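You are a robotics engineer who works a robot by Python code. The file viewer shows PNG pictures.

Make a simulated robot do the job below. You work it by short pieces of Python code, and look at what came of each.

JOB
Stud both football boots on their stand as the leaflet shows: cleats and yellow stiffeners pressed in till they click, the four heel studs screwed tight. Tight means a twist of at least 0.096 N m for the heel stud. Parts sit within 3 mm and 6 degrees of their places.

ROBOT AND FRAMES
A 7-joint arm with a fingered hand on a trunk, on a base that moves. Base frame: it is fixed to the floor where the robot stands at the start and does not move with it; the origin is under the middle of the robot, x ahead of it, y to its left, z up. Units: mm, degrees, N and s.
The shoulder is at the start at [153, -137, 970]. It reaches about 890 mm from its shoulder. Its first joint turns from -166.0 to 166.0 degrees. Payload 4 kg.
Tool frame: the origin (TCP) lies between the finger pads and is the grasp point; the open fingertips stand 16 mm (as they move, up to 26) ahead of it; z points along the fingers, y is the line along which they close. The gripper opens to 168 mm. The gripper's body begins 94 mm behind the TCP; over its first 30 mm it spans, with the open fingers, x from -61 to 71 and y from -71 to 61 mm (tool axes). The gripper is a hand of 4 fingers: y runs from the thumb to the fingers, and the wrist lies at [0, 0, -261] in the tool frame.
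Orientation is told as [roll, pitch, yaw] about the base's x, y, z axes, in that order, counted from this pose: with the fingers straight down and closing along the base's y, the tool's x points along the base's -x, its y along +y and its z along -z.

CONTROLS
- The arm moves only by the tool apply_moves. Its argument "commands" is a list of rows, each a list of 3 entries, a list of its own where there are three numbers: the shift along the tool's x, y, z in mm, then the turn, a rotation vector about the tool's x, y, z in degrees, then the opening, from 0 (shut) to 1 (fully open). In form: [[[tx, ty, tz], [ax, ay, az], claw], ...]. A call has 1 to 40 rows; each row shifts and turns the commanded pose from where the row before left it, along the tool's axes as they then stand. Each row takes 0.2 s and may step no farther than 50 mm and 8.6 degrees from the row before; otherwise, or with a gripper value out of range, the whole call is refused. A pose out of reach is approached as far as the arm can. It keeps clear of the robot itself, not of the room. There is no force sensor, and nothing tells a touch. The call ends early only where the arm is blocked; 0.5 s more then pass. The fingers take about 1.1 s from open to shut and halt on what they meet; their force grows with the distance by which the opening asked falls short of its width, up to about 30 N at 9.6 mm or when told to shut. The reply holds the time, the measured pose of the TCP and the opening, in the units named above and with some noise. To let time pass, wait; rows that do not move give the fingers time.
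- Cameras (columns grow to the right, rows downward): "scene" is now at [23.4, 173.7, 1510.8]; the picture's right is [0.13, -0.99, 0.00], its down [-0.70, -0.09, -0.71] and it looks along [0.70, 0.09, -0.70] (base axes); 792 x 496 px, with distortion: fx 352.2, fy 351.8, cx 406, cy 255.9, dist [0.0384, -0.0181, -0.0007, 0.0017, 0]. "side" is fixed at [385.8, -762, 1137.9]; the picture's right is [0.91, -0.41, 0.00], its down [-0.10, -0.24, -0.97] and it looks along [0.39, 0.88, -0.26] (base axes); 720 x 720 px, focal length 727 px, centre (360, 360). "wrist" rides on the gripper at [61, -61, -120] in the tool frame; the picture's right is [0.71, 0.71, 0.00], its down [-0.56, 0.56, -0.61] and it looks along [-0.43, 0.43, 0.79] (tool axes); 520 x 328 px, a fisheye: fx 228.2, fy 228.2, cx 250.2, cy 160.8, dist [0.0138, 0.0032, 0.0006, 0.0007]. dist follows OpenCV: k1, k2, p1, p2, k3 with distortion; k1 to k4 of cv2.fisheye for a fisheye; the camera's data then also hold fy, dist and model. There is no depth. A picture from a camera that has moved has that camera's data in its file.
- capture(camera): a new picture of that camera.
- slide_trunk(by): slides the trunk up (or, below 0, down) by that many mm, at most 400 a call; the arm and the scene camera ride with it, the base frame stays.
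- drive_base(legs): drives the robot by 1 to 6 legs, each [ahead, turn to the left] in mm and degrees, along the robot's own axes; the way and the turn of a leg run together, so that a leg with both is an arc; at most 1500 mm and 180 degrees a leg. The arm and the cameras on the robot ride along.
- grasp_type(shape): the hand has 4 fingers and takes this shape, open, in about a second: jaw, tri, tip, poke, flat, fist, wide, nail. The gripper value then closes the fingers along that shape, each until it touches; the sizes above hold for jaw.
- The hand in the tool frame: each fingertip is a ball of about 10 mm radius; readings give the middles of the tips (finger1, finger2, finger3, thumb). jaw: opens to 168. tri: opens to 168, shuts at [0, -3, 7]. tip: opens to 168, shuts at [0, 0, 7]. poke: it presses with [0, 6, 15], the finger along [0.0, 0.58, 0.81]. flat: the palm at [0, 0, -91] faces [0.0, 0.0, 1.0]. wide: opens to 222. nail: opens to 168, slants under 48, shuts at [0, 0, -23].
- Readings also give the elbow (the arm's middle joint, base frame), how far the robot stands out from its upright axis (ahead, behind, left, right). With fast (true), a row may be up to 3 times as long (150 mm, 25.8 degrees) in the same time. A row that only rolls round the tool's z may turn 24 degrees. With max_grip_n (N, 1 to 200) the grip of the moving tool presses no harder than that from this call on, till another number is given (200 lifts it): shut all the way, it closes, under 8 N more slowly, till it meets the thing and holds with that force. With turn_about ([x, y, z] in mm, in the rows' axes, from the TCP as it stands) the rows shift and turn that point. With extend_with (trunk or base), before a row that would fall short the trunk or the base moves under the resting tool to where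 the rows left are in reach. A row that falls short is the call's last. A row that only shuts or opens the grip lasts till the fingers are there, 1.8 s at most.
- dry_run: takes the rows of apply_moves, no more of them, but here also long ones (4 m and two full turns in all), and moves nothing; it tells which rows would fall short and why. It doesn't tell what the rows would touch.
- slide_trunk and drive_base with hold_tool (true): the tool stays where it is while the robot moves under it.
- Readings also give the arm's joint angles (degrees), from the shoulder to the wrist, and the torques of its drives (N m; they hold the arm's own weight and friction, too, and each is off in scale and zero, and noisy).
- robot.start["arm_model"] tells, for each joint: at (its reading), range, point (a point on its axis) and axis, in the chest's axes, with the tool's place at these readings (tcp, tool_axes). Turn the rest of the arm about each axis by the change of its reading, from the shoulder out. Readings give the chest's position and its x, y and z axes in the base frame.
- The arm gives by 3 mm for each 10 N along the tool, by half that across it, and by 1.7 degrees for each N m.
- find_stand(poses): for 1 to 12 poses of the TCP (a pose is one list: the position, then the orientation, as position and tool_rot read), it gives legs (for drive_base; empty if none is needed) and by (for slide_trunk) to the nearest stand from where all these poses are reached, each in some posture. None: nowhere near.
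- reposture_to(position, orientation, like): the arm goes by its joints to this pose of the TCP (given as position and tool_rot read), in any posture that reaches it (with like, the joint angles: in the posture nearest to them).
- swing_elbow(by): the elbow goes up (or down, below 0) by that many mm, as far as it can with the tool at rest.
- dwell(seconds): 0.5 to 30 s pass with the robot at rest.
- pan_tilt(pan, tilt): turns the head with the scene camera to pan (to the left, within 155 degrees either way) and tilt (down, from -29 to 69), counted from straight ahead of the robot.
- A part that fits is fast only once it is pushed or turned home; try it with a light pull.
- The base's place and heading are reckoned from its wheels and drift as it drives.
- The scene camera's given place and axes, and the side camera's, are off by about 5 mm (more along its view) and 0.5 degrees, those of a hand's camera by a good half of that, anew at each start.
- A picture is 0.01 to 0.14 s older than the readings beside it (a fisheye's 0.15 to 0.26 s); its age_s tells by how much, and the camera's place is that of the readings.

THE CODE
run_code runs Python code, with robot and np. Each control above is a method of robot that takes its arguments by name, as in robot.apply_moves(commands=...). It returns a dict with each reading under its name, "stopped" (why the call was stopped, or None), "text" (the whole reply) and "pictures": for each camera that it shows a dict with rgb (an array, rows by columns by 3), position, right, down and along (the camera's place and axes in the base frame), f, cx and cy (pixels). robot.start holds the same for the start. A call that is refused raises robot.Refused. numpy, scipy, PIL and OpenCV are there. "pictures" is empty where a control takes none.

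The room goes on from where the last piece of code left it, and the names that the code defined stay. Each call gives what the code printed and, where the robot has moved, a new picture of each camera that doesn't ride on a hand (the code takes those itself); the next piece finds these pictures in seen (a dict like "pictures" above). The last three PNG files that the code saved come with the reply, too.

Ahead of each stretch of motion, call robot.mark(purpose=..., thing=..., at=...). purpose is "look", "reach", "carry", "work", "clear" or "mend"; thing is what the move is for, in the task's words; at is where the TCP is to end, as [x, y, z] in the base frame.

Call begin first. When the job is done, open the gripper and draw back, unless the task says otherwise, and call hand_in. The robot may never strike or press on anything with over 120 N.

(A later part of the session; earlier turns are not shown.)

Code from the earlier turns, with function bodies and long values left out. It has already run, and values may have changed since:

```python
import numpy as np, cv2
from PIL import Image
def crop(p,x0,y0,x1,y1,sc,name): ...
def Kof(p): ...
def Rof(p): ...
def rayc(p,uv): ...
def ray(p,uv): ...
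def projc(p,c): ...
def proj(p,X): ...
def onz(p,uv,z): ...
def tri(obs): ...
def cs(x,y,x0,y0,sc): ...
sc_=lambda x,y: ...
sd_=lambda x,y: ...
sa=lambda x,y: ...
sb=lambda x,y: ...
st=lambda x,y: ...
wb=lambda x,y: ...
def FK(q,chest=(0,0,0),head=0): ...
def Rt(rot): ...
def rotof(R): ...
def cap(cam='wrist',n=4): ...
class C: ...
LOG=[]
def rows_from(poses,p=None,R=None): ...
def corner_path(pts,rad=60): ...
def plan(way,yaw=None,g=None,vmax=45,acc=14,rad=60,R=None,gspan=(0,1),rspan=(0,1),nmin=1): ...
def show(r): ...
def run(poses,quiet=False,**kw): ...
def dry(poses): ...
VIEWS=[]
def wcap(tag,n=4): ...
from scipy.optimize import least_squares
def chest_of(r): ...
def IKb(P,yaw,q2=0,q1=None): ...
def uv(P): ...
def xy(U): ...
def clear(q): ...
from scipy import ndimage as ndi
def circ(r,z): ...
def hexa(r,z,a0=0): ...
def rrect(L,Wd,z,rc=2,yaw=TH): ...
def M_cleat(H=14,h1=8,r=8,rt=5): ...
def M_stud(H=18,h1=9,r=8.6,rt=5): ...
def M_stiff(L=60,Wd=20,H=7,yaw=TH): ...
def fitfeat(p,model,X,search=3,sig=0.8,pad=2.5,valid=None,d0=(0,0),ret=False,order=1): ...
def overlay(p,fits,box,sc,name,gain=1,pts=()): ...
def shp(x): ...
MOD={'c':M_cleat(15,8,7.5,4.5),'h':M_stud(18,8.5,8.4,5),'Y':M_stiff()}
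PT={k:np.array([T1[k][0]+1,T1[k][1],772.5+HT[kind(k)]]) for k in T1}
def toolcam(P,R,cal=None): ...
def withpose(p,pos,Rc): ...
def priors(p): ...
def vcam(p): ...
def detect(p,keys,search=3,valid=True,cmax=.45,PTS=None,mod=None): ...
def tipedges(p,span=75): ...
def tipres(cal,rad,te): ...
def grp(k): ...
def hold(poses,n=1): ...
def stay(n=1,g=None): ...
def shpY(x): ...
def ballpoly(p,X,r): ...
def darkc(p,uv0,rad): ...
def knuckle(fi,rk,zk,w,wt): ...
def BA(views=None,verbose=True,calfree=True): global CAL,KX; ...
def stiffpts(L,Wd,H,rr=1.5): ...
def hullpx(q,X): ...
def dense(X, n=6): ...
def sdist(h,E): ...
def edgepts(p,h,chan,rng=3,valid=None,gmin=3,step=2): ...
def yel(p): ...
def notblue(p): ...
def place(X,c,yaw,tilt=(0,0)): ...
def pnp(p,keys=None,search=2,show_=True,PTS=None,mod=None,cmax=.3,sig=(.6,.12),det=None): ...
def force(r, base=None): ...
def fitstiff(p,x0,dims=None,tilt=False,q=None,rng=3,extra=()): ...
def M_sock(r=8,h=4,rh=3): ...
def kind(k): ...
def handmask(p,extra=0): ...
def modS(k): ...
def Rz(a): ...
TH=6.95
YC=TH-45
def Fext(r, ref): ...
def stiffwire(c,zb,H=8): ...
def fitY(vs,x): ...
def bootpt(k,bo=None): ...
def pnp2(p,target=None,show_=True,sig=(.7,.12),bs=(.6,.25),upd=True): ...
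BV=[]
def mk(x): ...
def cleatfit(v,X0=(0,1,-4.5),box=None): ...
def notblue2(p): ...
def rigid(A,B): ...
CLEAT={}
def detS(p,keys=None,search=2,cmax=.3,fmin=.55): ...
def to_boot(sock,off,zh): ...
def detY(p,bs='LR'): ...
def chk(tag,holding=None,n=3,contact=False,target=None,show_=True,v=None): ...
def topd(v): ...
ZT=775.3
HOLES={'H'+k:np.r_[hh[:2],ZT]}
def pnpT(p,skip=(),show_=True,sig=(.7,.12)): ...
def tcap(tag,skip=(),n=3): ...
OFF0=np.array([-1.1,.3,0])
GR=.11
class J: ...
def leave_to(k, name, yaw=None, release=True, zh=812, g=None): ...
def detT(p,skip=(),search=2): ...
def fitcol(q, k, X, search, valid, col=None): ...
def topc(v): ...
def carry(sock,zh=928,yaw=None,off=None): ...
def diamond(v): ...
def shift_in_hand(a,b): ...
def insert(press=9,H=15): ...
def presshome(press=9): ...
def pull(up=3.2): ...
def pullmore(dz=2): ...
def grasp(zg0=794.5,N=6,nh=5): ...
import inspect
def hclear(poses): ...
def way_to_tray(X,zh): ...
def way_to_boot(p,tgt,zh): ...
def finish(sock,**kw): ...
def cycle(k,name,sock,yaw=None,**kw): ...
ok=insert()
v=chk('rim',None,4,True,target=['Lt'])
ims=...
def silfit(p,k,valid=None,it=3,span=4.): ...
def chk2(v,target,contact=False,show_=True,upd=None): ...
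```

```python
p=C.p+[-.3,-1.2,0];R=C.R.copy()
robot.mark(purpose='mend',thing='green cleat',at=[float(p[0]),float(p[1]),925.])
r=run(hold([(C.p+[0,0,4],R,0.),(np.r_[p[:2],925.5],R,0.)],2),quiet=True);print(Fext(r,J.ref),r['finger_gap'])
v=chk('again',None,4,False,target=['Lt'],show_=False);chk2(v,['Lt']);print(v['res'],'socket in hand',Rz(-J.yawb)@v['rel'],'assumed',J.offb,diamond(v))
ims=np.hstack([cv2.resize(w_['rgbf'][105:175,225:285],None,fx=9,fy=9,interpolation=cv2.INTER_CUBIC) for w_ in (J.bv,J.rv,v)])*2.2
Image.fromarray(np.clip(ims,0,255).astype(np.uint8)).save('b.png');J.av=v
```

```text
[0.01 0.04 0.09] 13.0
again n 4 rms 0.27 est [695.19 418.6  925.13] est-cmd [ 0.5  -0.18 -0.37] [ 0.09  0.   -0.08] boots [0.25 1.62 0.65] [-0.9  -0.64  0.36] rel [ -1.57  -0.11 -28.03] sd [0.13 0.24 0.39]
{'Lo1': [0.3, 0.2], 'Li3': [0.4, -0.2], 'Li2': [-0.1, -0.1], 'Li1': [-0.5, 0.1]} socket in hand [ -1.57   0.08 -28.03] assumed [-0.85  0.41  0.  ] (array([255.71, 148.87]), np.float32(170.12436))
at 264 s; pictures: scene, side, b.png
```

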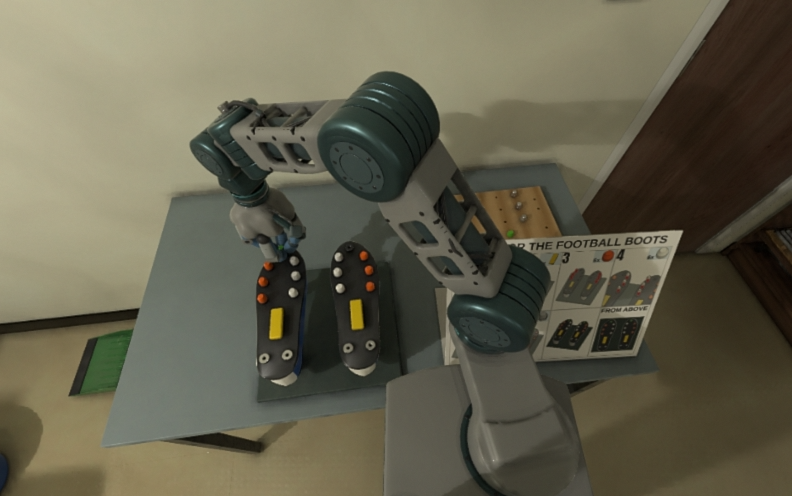

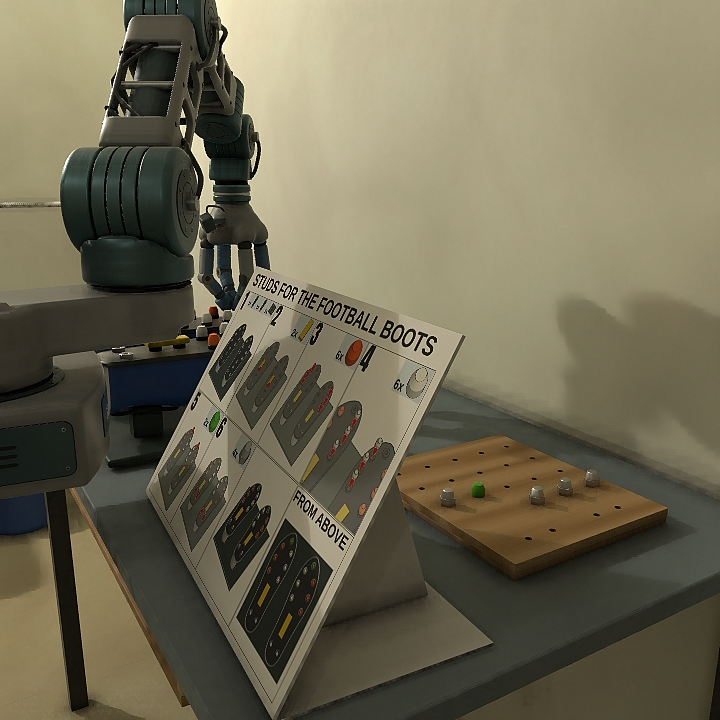

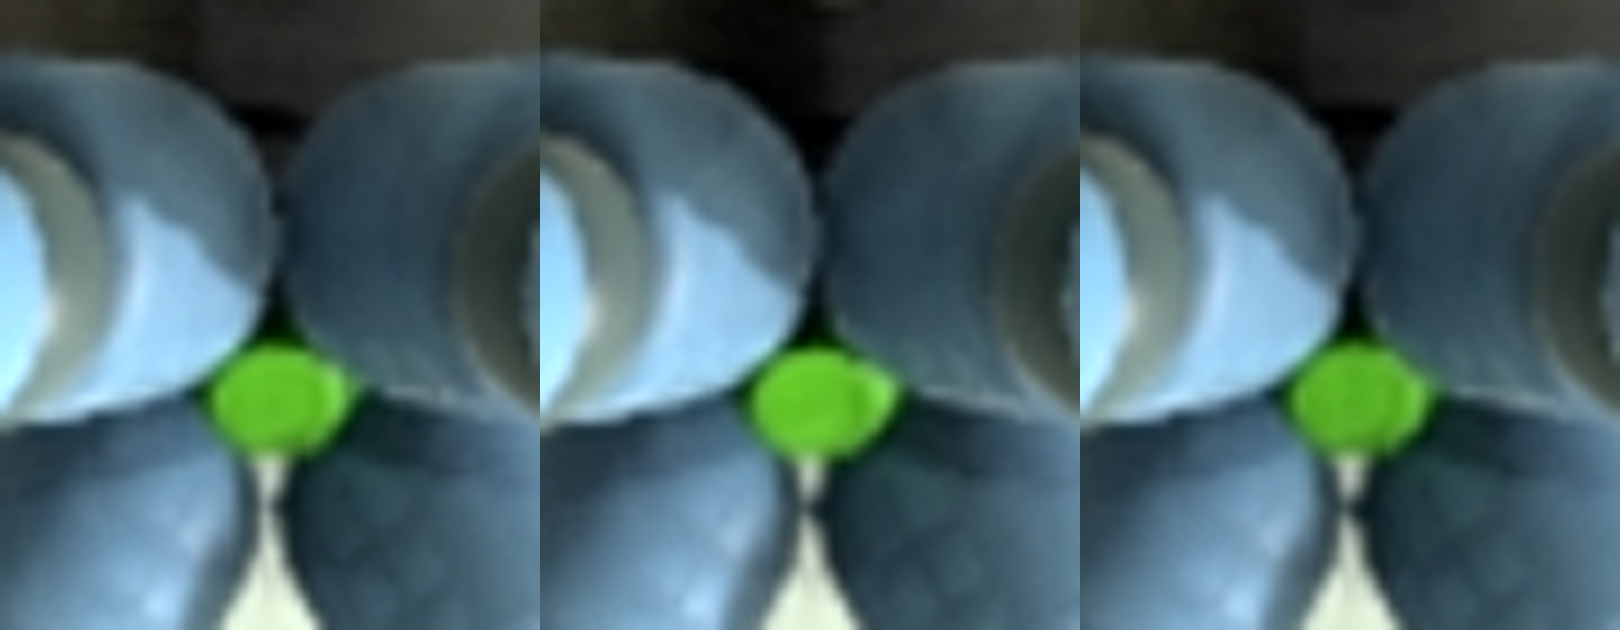

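```python
need=Rz(J.yawb)@np.array([-1.1,-.3,0]);J.p0=p0=C.p+need;R=C.R.copy();zs=J.zs
robot.mark(purpose='mend',thing=J.name,at=[float(p0[0]),float(p0[1]),float(zs)])
r=run(hold([(np.r_[p0[:2],z],R,0.) for z in (925,923,zs+4.2,zs+2.2)],1),quiet=True);F=Fext(r,J.ref)
print('pin in: F',F,'meas-cmd',np.array(r['position'])-C.p)
if F[2]<4.5:
    ok=presshome();print('seated',ok)
    if ok: pull()
else:
    v=chk('rim',None,4,True,target=['Lt'],show_=False);chk2(v,['Lt'],True);print('socket in hand',Rz(-J.yawb)@v['rel'])
```

```text
pin in: F [ 0.06 -0.   -0.02] meas-cmd [ 0.26 -0.35  0.24]
press: F [ 1.36 -3.28 17.16] est z 915.73 seat 916.60 socket in hand [ -0.34   1.41 -18.63] assumed [-0.85  0.41  0.  ] n 5
seated True
pull: F [-1.41 -0.46 -1.54] est z 919.94 meas-cmd z -0.6 diamond hover/press/pull [([255.7, 148.8], 171), ([255.6, 149.8], 190), ([255.9, 148.6], 161)]
   shift press->pull {'Lo1': [-3.2, -2.6], 'Li1': [-2.7, -0.9], 'Li2': [-0.4, -1.7], 'Li3': [0.5, -1.5], 'Rt': [3.9, -0.4]}
at 268 s; pictures: scene, side, b.png
```

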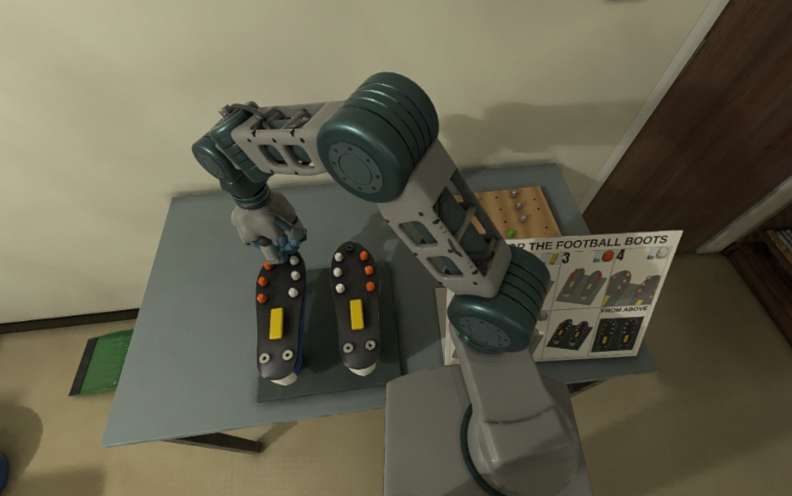

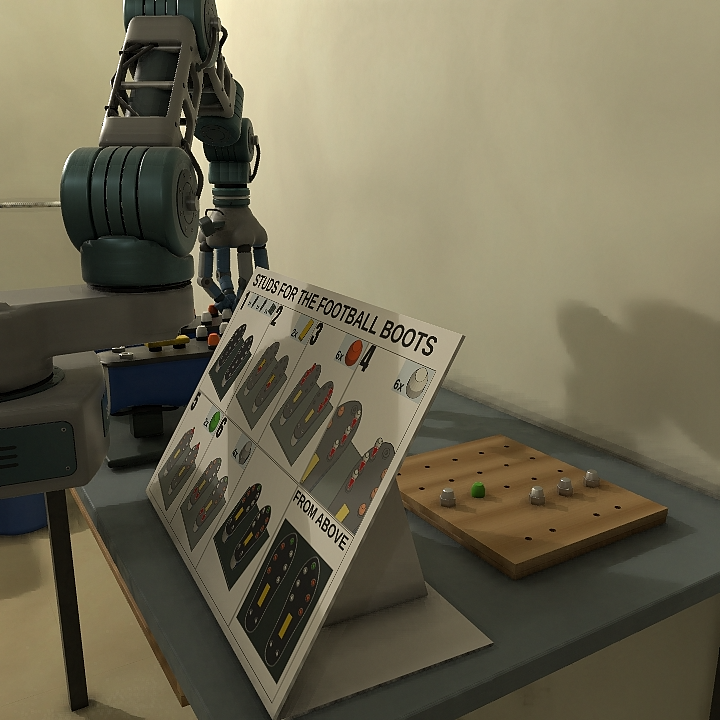

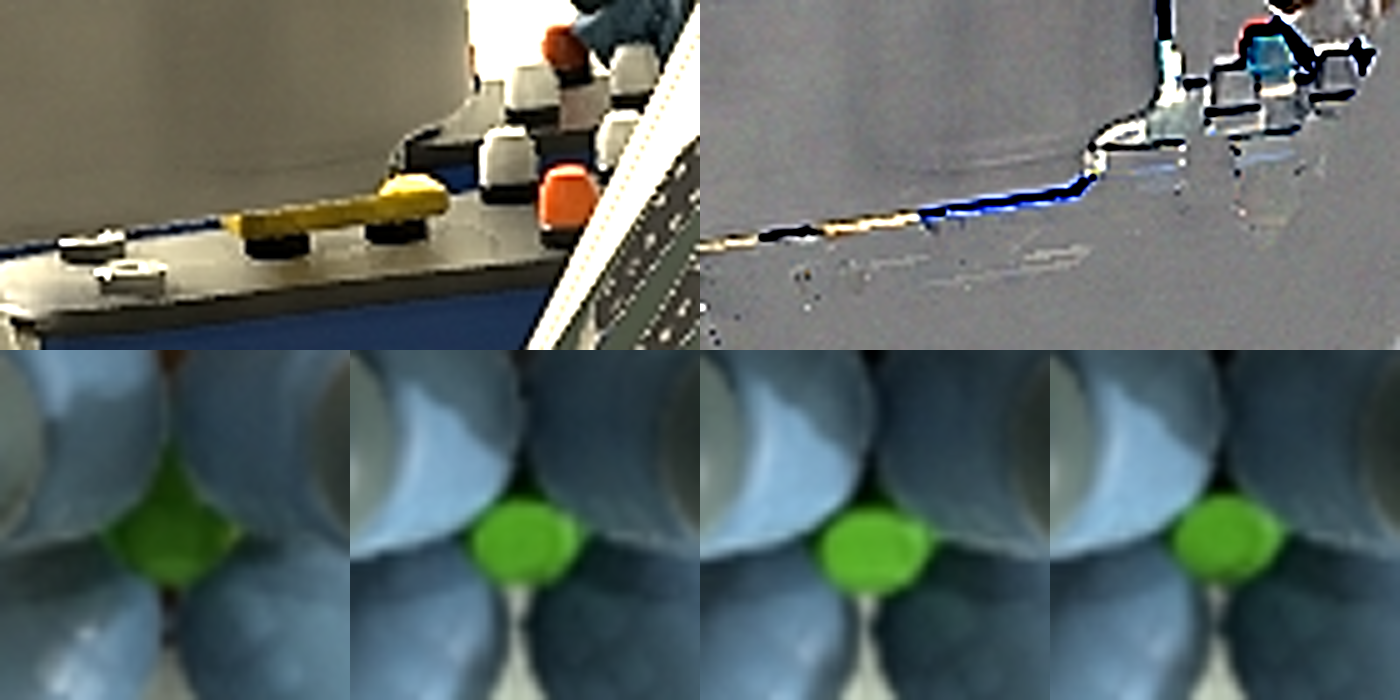

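```python
chk_old=chk
def chk(tag,holding=None,n=3,contact=False,target=None,show_=True,v=None):
    if v is None: v=wcap(tag,n);VIEWS.pop();v['holding']=holding;v['nocmd']=contact;BV.append(v)
    sg=(1.0,.18) if contact else (.7,.12);v.pop('est',None)
    v['obs']=detS(v,search=2);v['obs'].update(detY(v));pnp2(v,show_=False,sig=sg,upd=False)
    v['obs']=detS(v,search=1);v['obs'].update(detY(v));pnp2(v,show_=False,sig=sg,upd=False)
    return chk2(v,target,contact,show_)
v=leave_to('g_d3','green cleat');d=J.X-v['est'][0]
assert len(v['obs'])>=2 and np.linalg.norm(d[:2])<3.5,(d,v['res'])
grasp(zg0=793.5);assert 9.8<C.last['finger_gap']<15 and J.G['est'][0][2]<795.5
carry('Rt',yaw=TH);print(diamond(J.G),diamond(J.bv),shift_in_hand(J.G,J.bv))
```

```text
t 272.7 q [37.8, -35.2, 36.0, 111.3, -0.2, 32.8, -55.1] chest 1103.6 clear 76
g_d3 hover n 6 rms 0.22 est [ 827.41 -123.05  811.92] est-cmd [ 0.1  -0.99 -0.08] sd [0.23 0.22 0.32]
g_d3 grip n 6 rms 0.19 est [ 828.32 -122.33  794.87] est-cmd [ 1.1  -1.26  1.32] sd [0.2  0.2  0.27]
gap 10.5 tips [[15.9, -0.2, 7.4], [0.0, 14.2, 7.2], [-13.3, -0.4, 5.8], [0.8, -13.8, 7.4]] in hand [-2.05 -0.11 -4.41] diamond (array([256.93, 146.91]), np.float32(142.04251))
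t 279.6 q [5.1, -59.5, 18.9, 110.2, 0.1, 50.8, -43.0] chest 1105.0 clear 67 gap 9.8 [[15.9, -0.2, 7.4], [0.0, 14.2, 7.2], [-13.3, -0.4, 5.8], [0.8, -13.8, 7.4]]
g_d3 at Rt n 7 rms 0.16 est [709.89 277.12 927.7 ] est-cmd [-0.81 -1.64 -0.3 ] [ 0.09 -0.08 -0.  ] boots [0.12 1.66 0.66] [-0.31 -0.15  0.64] rel [ -0.27   2.53 -30.6 ] sd [0.13 0.22 0.37]
{'LY': [-0.5, -0.1], 'Lo1': [0.1, 0.1], 'Lo2': [-0.0, 0.3], 'Ro2': [-0.0, -0.1], 'Ro3': [0.0, -0.1], 'Li1': [0.1, -0.1], 'Ri1': [0.0, 0.1]}
need [1.31 2.63] top [257.03 146.23]
(array([256.93, 146.91]), np.float32(142.04251)) (array([257.27, 147.14]), np.float32(144.54068)) [-0.02  0.27  0.  ]
at 280 s; pictures: scene, side, b.png, a.png
```

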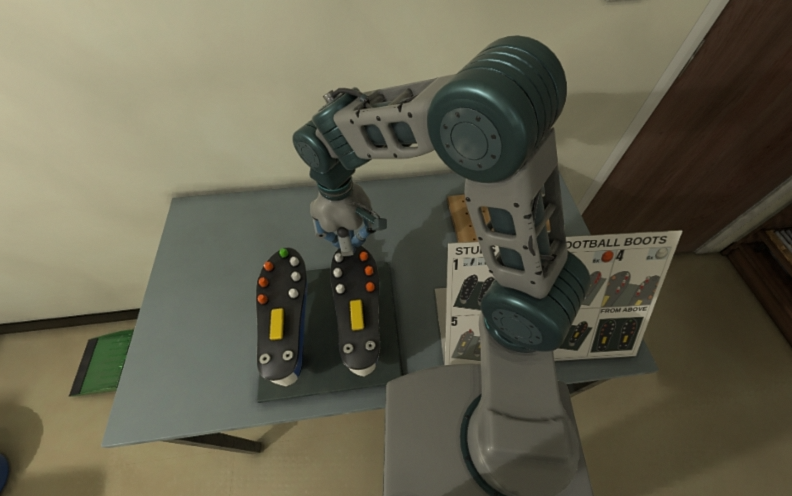

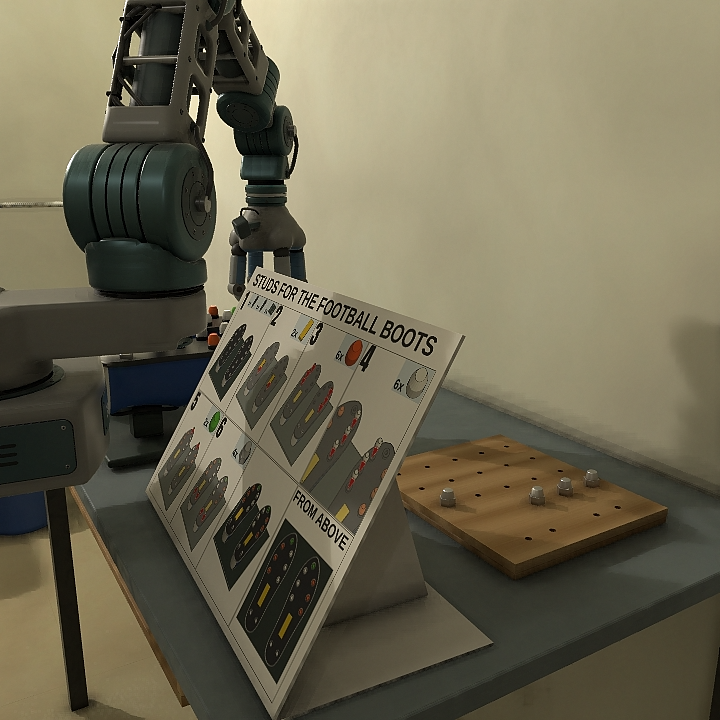

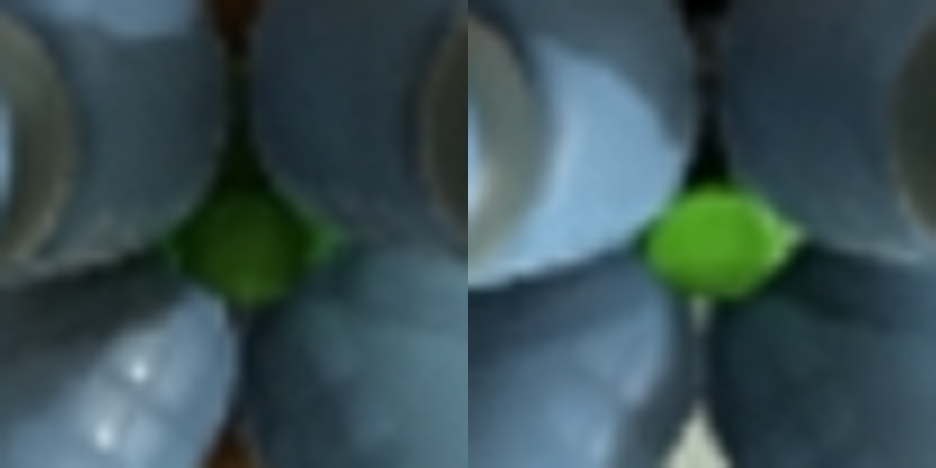

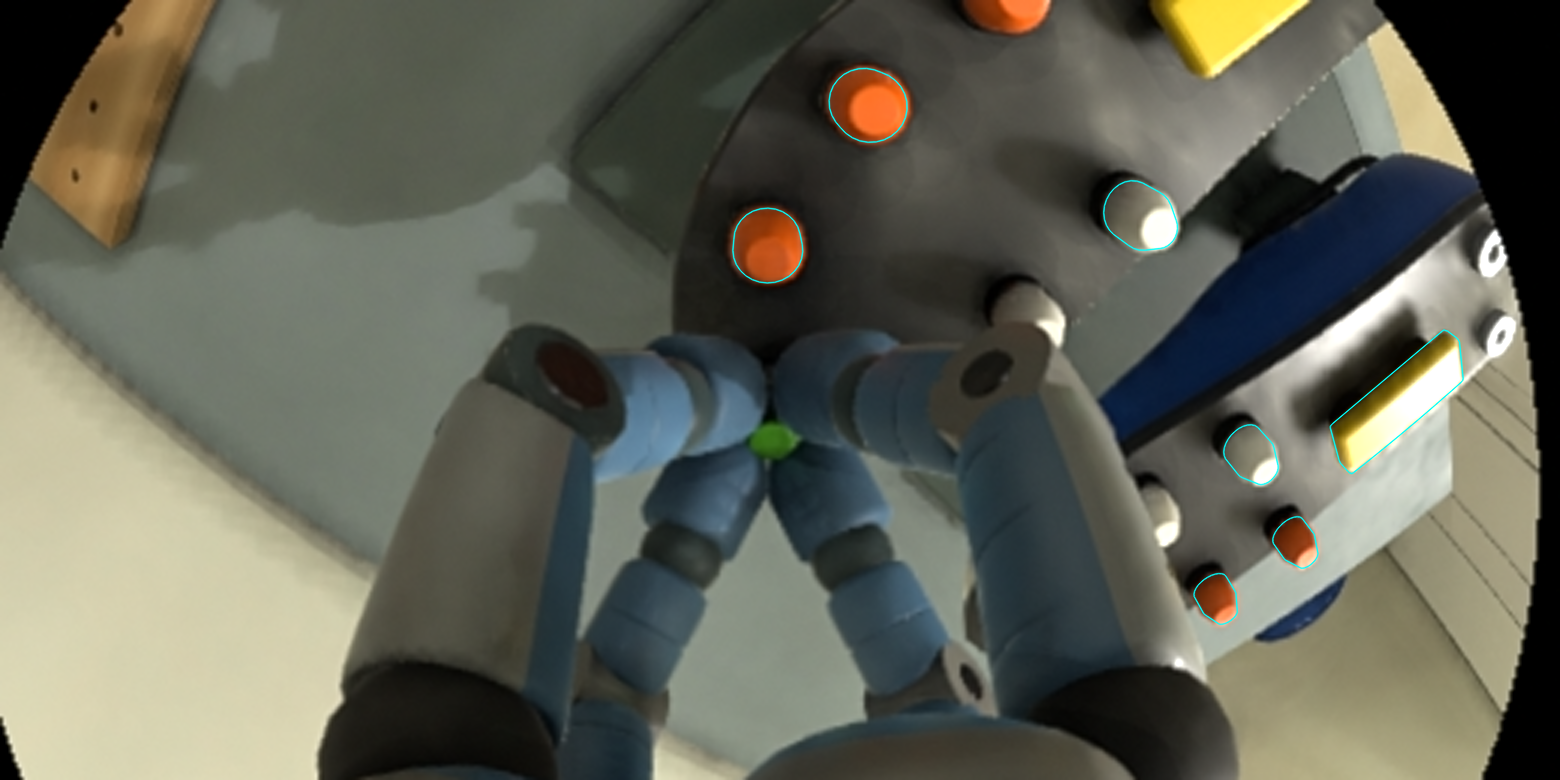

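```python
J.off=np.array([-1.85,-.05,0])
ok=insert();print('seated',ok)
if ok: pull()
elif not hasattr(J,'pv') or J.pv['cp'][0]<700:
    v=chk('rim',None,4,True,target=['Rt']);print('socket in hand',Rz(-J.yawb)@v['rel'])
```

```text
need [1.62 2.54] pin in: F [-0.77 -0.08  0.64] meas-cmd [0.38 0.1  0.77] (hover -0.5)
press: F [-0.8  -0.92 19.51] est z 914.68 seat 916.51 socket in hand [ -1.99   0.33 -17.58] assumed [-1.87  0.22  0.  ] n 7
seated True
pull: F [-1.72 -0.32 -2.23] est z 919.28 meas-cmd z 0.6 diamond hover/press/pull [([257.3, 147.1], 144), ([257.0, 147.7], 157), ([257.5, 146.7], 127)]
   shift press->pull {'Lo1': [-2.9, -1.8], 'Lo2': [-2.7, -1.8], 'Ro2': [-1.2, -1.1], 'Ro3': [0.1, -1.9], 'Li2': [-3.5, -2.2], 'Li1': [-3.6, -2.1], 'Ri1': [-4.7, -3.0]}
at 283 s; pictures: scene, side, b.png
```

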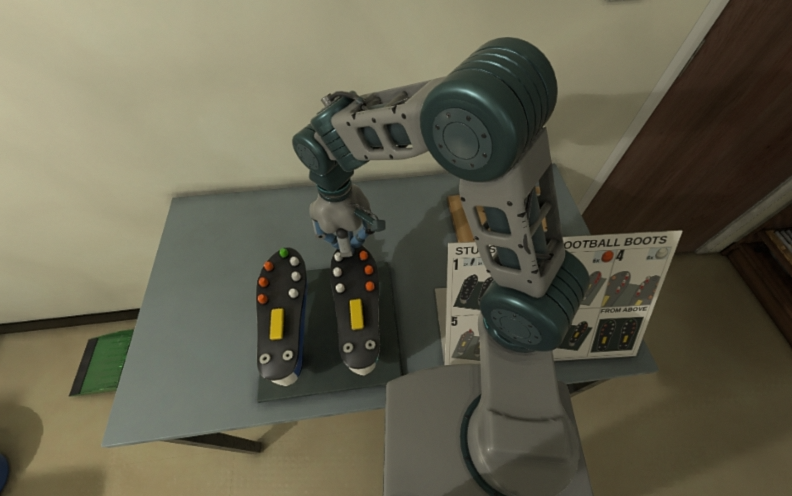

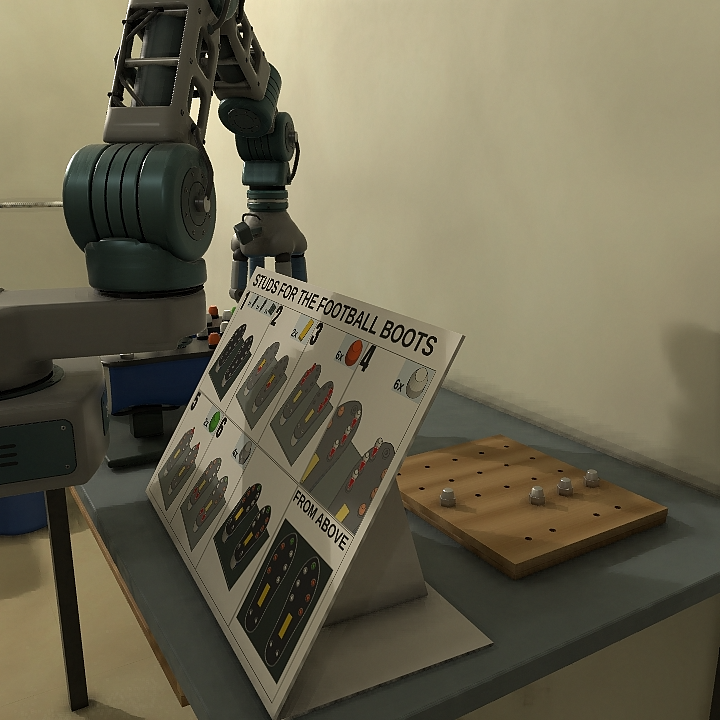

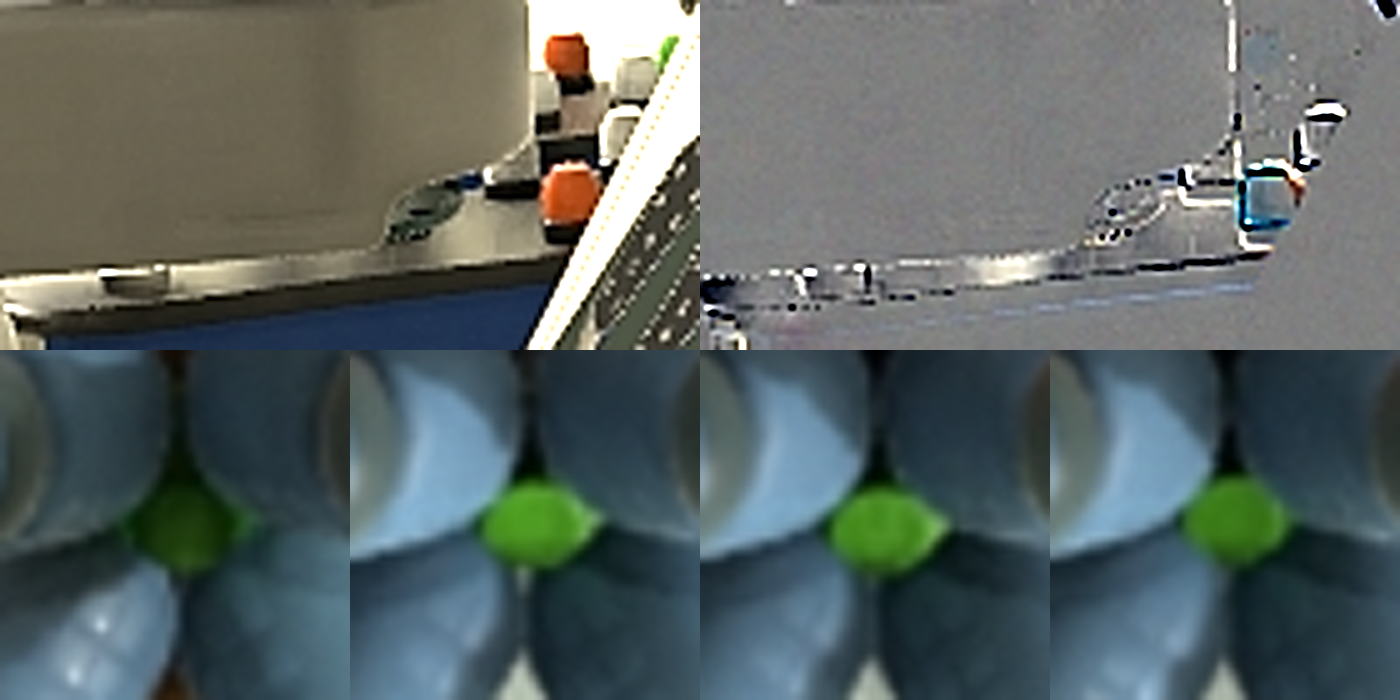

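```python
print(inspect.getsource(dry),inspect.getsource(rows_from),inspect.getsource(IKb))
print([ (round(l['r']['joint angles'][6]),l['r']['joint torques'][6]) for l in LOG[-40:]])
tq=[robot.capture(camera='wrist') for _ in range(6)];print([t.get('joint torques') for t in tq], tq[0].keys())
```

```text
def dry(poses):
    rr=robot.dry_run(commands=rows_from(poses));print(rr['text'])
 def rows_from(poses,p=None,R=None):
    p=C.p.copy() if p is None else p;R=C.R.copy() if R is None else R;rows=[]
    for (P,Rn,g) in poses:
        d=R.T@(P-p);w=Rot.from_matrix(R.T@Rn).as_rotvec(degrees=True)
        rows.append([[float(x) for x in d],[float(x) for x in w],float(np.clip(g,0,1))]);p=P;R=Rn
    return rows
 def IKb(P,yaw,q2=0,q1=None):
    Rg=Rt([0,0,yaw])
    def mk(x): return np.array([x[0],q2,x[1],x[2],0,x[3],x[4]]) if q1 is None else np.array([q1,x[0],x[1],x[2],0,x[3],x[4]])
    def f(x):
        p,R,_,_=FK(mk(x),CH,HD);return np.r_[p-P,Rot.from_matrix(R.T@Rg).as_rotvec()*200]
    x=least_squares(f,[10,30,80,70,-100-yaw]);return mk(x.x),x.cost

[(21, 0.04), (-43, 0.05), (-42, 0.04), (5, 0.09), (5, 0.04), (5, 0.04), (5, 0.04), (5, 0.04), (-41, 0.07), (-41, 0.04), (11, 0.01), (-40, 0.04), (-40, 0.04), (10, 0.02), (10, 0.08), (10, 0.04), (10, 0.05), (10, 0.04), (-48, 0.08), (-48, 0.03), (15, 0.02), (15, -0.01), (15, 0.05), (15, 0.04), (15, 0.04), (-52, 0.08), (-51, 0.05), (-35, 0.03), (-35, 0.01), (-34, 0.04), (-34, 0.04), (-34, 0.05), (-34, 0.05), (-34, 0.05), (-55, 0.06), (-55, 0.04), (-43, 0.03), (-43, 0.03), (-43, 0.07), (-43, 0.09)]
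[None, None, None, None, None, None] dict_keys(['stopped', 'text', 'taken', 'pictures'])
at 283 s; pictures: none, as the robot has not moved
```

```python
for s_ in ['Lh1','Lh2','Rh1','Rh2']:
    X=PT[s_].copy();P=np.r_[X[:2],918]
    poses=[(C.p+[0,0,45],C.R,.1),(np.r_[X[:2],960],Rt([0,0,70]),.1),(np.r_[X[:2],930],Rt([0,0,142]),.1)]+[(P,Rt([0,0,y]),.1) for y in np.arange(142,-190,-20)]
    print(s_,X.round(0));rr=robot.dry_run(commands=rows_from(poses));print(rr['text'][:900])
print(C.last['text'])
```

```text
Lh1 [469. 415. 897.]
every row is in reach
fingertips at the last pose, as now bent (base frame): [[485.0, 415.0, 911.0], [470.0, 400.0, 911.0], [457.0, 414.0, 913.0], [469.0, 428.0, 911.0]]
Lh2 [474. 374. 897.]
every row is in reach
fingertips at the last pose, as now bent (base frame): [[491.0, 374.0, 911.0], [475.0, 360.0, 911.0], [463.0, 373.0, 913.0], [474.0, 388.0, 911.0]]
Rh1 [487. 265. 897.]
every row is in reach
fingertips at the last pose, as now bent (base frame): [[503.0, 265.0, 911.0], [488.0, 250.0, 911.0], [475.0, 264.0, 913.0], [487.0, 278.0, 911.0]]
Rh2 [492. 224. 897.]
would fall short: row 9, 10, 11, 12, 13, 14, 15, 16, 17, 18, 19, 20 (row 9: the arm would meet the robot's body; short by 0.0 mm and 3.0 degrees; another posture of the arm reaches the last pose; with extend_with the robot looks for a place from which the rows are in reach)
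fingertips at the last pose, as now bent (base frame): [[509.0, 224.0, 911.0], [493.0, 209.0, 911.0], [481.0, 223.0, 913.0], [492.0, 237.0, 911.0]]
time_s: 283.3
position: [713.1, 281.4, 921.3]
tool_rot: [0.1, -0.1, 7.0]
finger_gap: 9.9
shape: jaw
fingertips: [[15.9, 0.0, 7.3], [-0.4, 14.0, 7.0], [-12.5, -0.6, 5.2], [0.8, -13.8, 7.4]]
joint angles: [4.6, -58.8, 20.4, 109.8, 0.0, 49.8, -43.2]
joint torques: [0.36, -0.71, -13.74, -5.45, 0.37, -0.44, 0.09]
elbow: [568.1, 86.3, 1334.9]
joints allow a turn about the tool's z of: [230.0, -130.0]
trunk travel left (down, up): [-589.0, 1.0]
robot x, y, heading: [267.2, -1.6, -0.5]
stands out: [506.0, 255.0, 351.0, 267.0]
chest position: [270.4, -1.6, 1104.8]
chest axes: [[1.0, -0.0065, 0.0], [0.0065, 1.0, -0.0002], [0.0, 0.0002, 1.0]]
head pan, tilt: [0.1, 58.0]
at 283 s; pictures: scene, side
```

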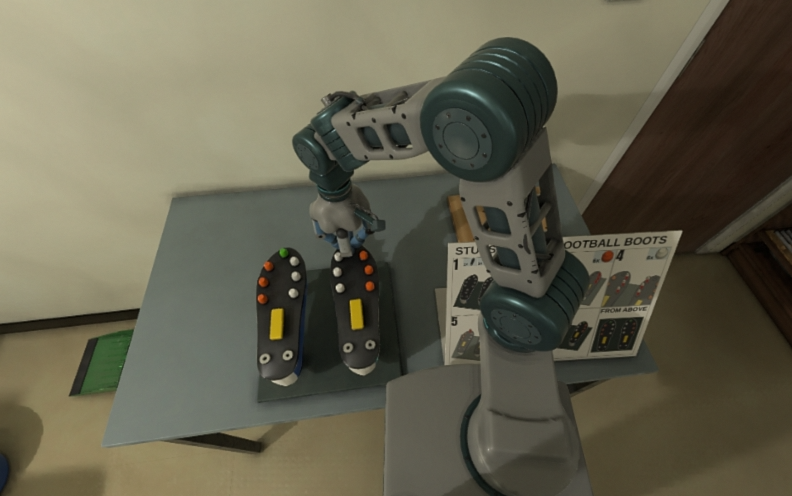

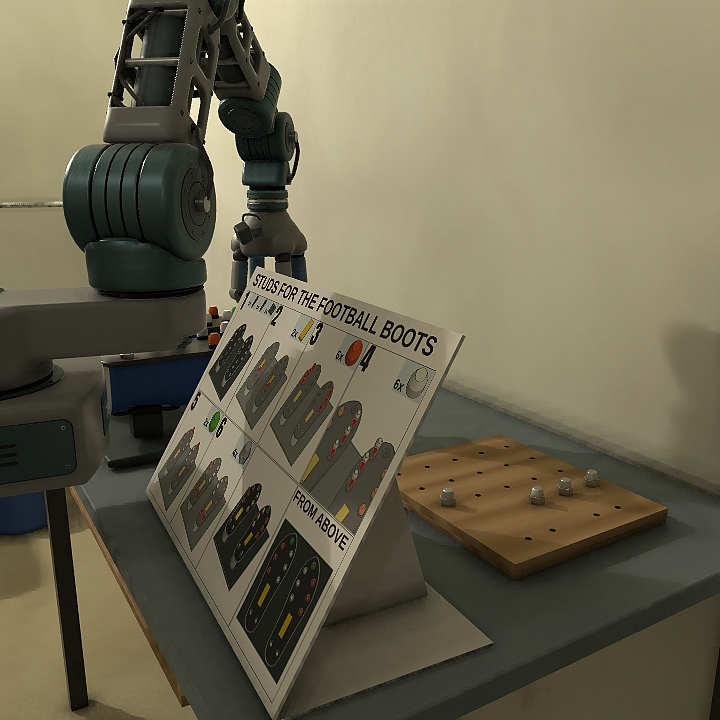

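```python
C.yaw=TH;YS=YC+90;YB=YC+180
def plan2(way,yaw,g=None,vmax=45,acc=11,rad=70,gspan=(0,1),rspan=(0,1)):
    n=int(np.ceil(abs(yaw-C.yaw)/8.3/(rspan[1]-rspan[0])))
    Pp=plan(way,g=g,vmax=vmax,acc=acc,rad=rad,gspan=gspan,nmin=max(n,1));n=len(Pp)
    return [(p,Rt([0,0,C.yaw+(yaw-C.yaw)*np.clip(((i+1)/n-rspan[0])/(rspan[1]-rspan[0]),0,1)]),g_) for i,(p,R,g_) in enumerate(Pp)]
def okdry(poses):
    t=robot.dry_run(commands=rows_from(poses))['text'];assert t.startswith('every row'),t
def leave2(k,name,way=None,release=True,zh=812,g=.14,yaw=None,rspan=(.15,.85),gr=None):
    yaw=YS if yaw is None else yaw;J.k=k;J.yaw=yaw;J.name=name;J.g=g
    J.X=X=PT[k]-Rz(yaw)@OFF0
    g0=C.g;C.g=(gr or GR) if release else C.g
    Pp=hold(plan2(way(X,zh) if way else way_to_tray(X,zh),yaw,g=g,gspan=(.25,.8),rspan=rspan,vmax=47),2);C.g=g0
    print('rows',len(Pp),'hand clear',hclear(Pp).min(0).round(0));okdry(Pp);assert hclear(Pp).min()>20
    if release:
        robot.mark(purpose='clear',thing=J.prev,at=(C.p+[0,0,40]).tolist())
        run(stay(1,gr or GR),quiet=True)
    robot.mark(purpose='reach',thing=name,at=[float(X[0]),float(X[1]),797.])
    r=run(Pp,quiet=True);C.yaw=yaw
    print('t',r['time_s'],'q',r['joint angles'],'chest',r['chest position'][2],'clear',min(clear(r['joint angles']).values()))
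    J.hv=tcap(k+' hover');J.prev=name;return J.hv
v=leave2('h_c4','heel stud');print(v['res'],J.X-v['est'][0])
overlay(v,v['obs'].values(),(0,0,520,260),3,'a.png',gain=1.3)
```

```text
rows 18 hand clear [132.  92.  86.]
t 288.2 q [41.6, -35.5, 45.5, 92.8, -0.1, 41.8, -148.6] chest 1104.9 clear 113
h_c4 hover n 4 rms 0.25 est [ 879.89 -161.72  812.33] est-cmd [ 2.8  -0.53  0.33] sd [0.26 0.32 0.41]
{'Ho_c1': [0.0, -0.0], 'HYb1': [-0.3, -0.1], 'Hw_c2': [0.5, -0.1], 'Hg_d3': [-0.3, -0.2]} [ -2.8    0.53 -19.67]
at 288 s; pictures: scene, side, a.png
```

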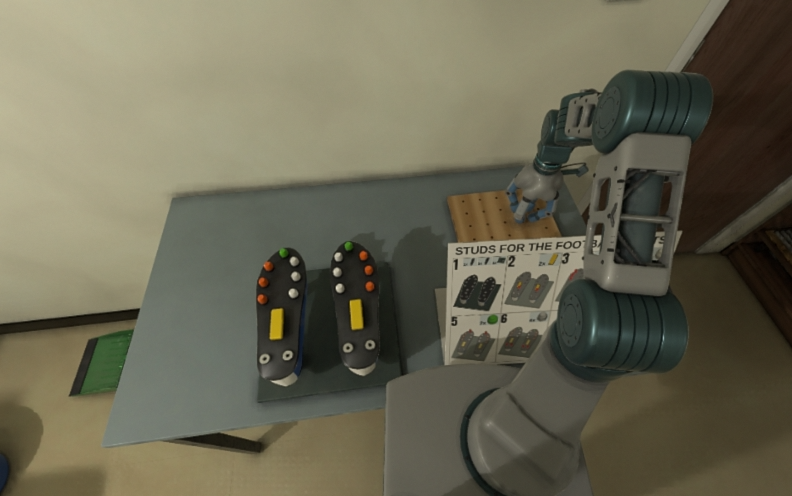

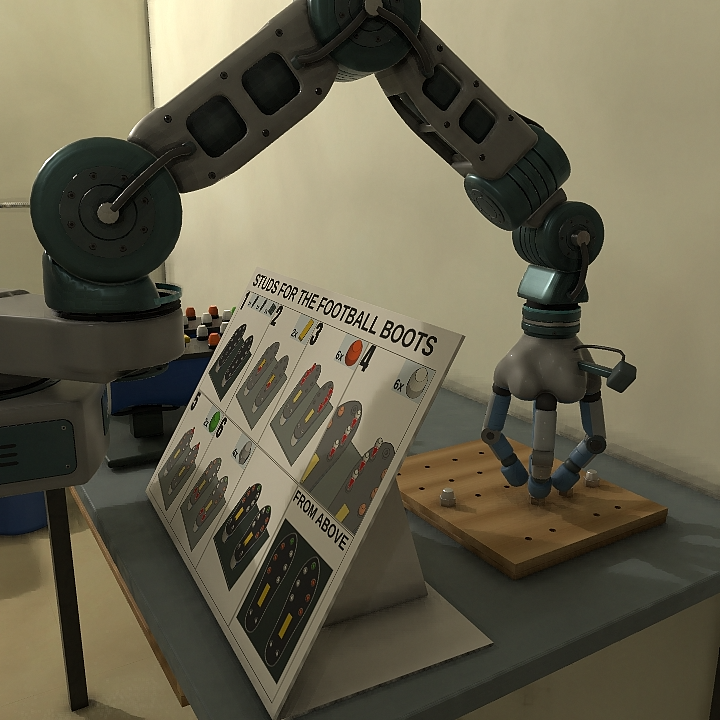

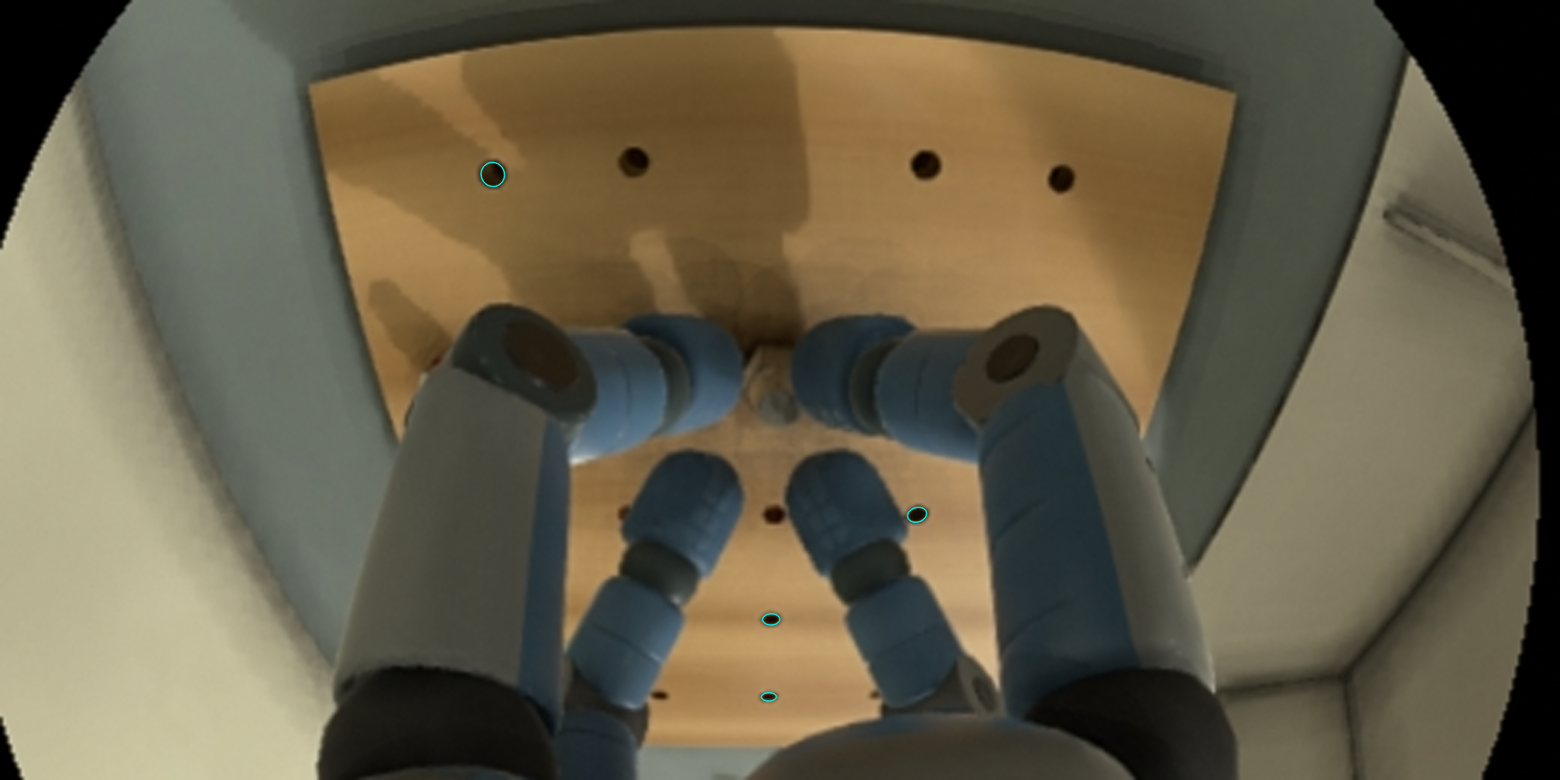

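```python
v=J.hv;q=vcam(v);print({k:np.round(x,1).tolist() for k,x in HOLES.items()})
X=PT['h_c4'].copy();X[2]=793.3
f=dict(polys=[proj(q,circ(5,0)+X),proj(q,circ(7,-9)+X),proj(q,circ(8,-9)+X),proj(q,circ(8,-18)+X)])
overlay(v,[f],(230,100,286,156),14,'a.png',gain=2.0)
overlay(v,[],(230,100,286,156),14,'b.png',gain=2.0)
print([m.shape for m in MOD['h']])
```

```text
{'Ho_c1': [857.7, -19.8, 775.3], 'HYa-1': [817.4, -227.5, 775.3], 'HYa1': [851.2, -223.1, 775.3], 'HYb-1': [916.7, -214.6, 775.3], 'HYb1': [950.5, -210.2, 775.3], 'Ho_b1': [901.7, -14.2, 775.3], 'Ho_b2': [908.0, -61.6, 775.3], 'Ho_b3': [914.2, -109.6, 775.3], 'Ho_c3': [870.7, -115.0, 775.3], 'Ho_d2': [820.4, -73.4, 775.3], 'Hw_a1': [944.7, -8.9, 775.3], 'Hw_a3': [957.1, -104.0, 775.3], 'Hw_c2': [863.4, -67.8, 775.3], 'Hw_d1': [813.8, -25.8, 775.3], 'Hw_e1': [770.3, -31.6, 775.3], 'Hw_e2': [776.5, -79.1, 775.3], 'Hg_a2': [951.5, -56.4, 775.3], 'Hg_d3': [826.6, -121.1, 775.3]}
[(56, 3), (56, 3), (28, 3)]
at 288 s; pictures: a.png, b.png
```

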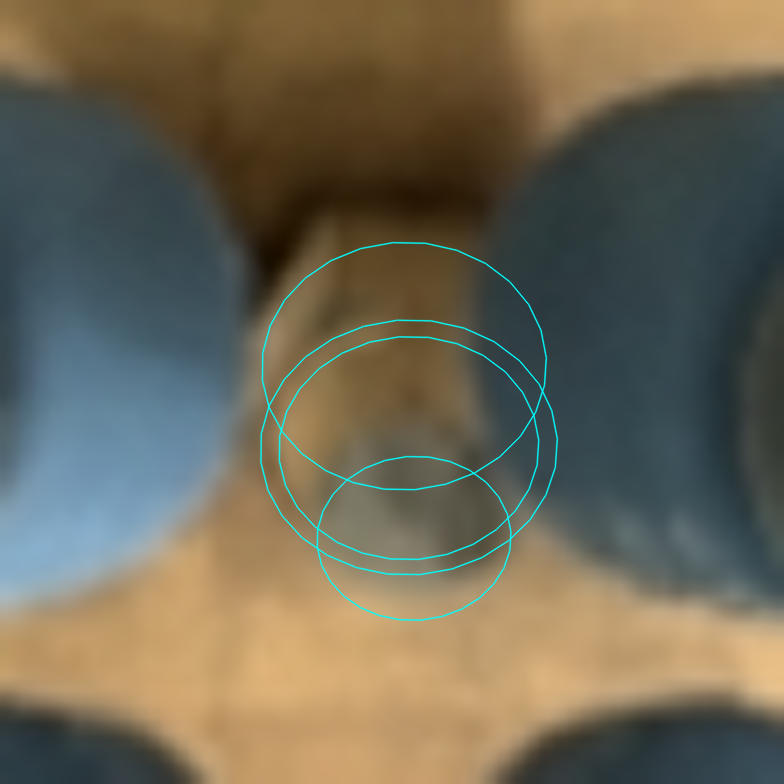

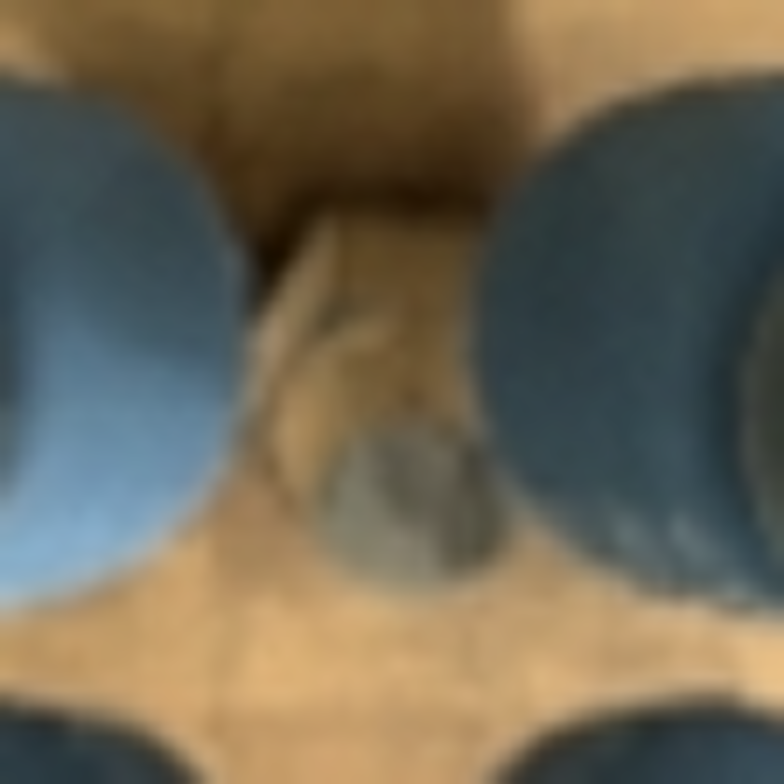

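```python
def blob(v,c,rad=7):
    x0,y0=int(round(c[0])),int(round(c[1]));im=v['rgbf'][y0-rad-2:y0+rad+3,x0-rad-2:x0+rad+3,0];yy,xx=np.mgrid[y0-rad-2:y0+rad+3,x0-rad-2:x0+rad+3]
    bg=np.percentile(im,70);w_=np.clip((bg*.8-im)/(bg*.25),0,1)*(np.hypot(xx-c[0],yy-c[1])<rad+1);return np.array([(w_*xx).sum(),(w_*yy).sum()])/w_.sum(),w_.sum()
for k in ['HYa-1','HYa1','HYb-1','HYb1','Ho_c3','Hg_d3','Hw_c2','Ho_c1']:
    c=proj(q,HOLES[k])[0];b,a=blob(v,c,8 if 'Y' in k else 4);print(k,c.round(1),b.round(1),round(a),(onz(q,b,ZT)-HOLES[k]).round(1))
top=np.array([230+412/14-.5,100+508/14-.5]);print(onz(q,top,793.3),PT['h_c4'])
```

```text
HYa-1 [352.1  59.1] [353.5  59.1] 70 [[-1.  -0.3  0. ]]
HYa1 [307.1  54.6] [308.2  54.5] 81 [[-0.8 -0.2  0. ]]
HYb-1 [210.3  53.8] [210.9  53.5] 80 [[-0.4 -0.3  0. ]]
HYb1 [163.4  57.6] [163.8  57.6] 69 [[-0.3  0.   0. ]]
Ho_c3 [256.8 171.5] [257.8 171.1] 39 [[-0.8 -0.6  0. ]]
Hg_d3 [304.9 170.9] [304.4 171.4] 43 [[0.3 0.5 0. ]]
Hw_c2 [257.1 205.9] [256.6 206. ] 23 [[0.5 0.2 0. ]]
Ho_c1 [255.8 231.8] [255.8 231.9] 14 [[-0.   0.3  0. ]]
[[ 876.57 -163.75  793.3 ]] [ 876.18 -161.87  792.66]
at 288 s; pictures: none, as the robot has not moved
```

```python
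PT['h_c4']=np.array([876.6,-163.5,793.3]);HOLES['HYa-1']+=[-.8,-.2,0];HOLES['HYa1']+=[-.6,-.1,0];HOLES['HYb-1']+=[-.2,-.2,0]
J.X=PT['h_c4']-Rz(J.yaw)@OFF0
grasp(zg0=796.3,N=7);print(J.G['res'])
a=cv2.resize(J.G['rgbf'][110:172,225:287],None,fx=10,fy=10,interpolation=cv2.INTER_CUBIC)
D=cap('side',4);b=cv2.resize(D['rgbf'][460:522,505:567],None,fx=10,fy=10,interpolation=cv2.INTER_CUBIC)
Image.fromarray(np.clip(np.hstack([a,b])*1.8,0,255).astype(np.uint8)).save('b.png')
```

```text
h_c4 grip n 3 rms 0.29 est [ 877.45 -162.46  795.45] est-cmd [ 2.73 -0.17 -0.65] sd [0.36 0.59 0.57]
gap 11.1 tips [[16.0, -0.5, 6.0], [-0.8, 16.0, 6.7], [-15.1, 0.7, 5.6], [-0.3, -14.7, 7.1]] in hand [-1.34  0.03 -2.15] diamond (array([261.63, 145.42]), np.float32(60.954323))
{'Ho_c1': [-0.2, 0.1], 'Hw_c2': [0.3, -0.1], 'Hg_d3': [-0.5, -0.3]}
at 290 s; pictures: scene, side, b.png
```

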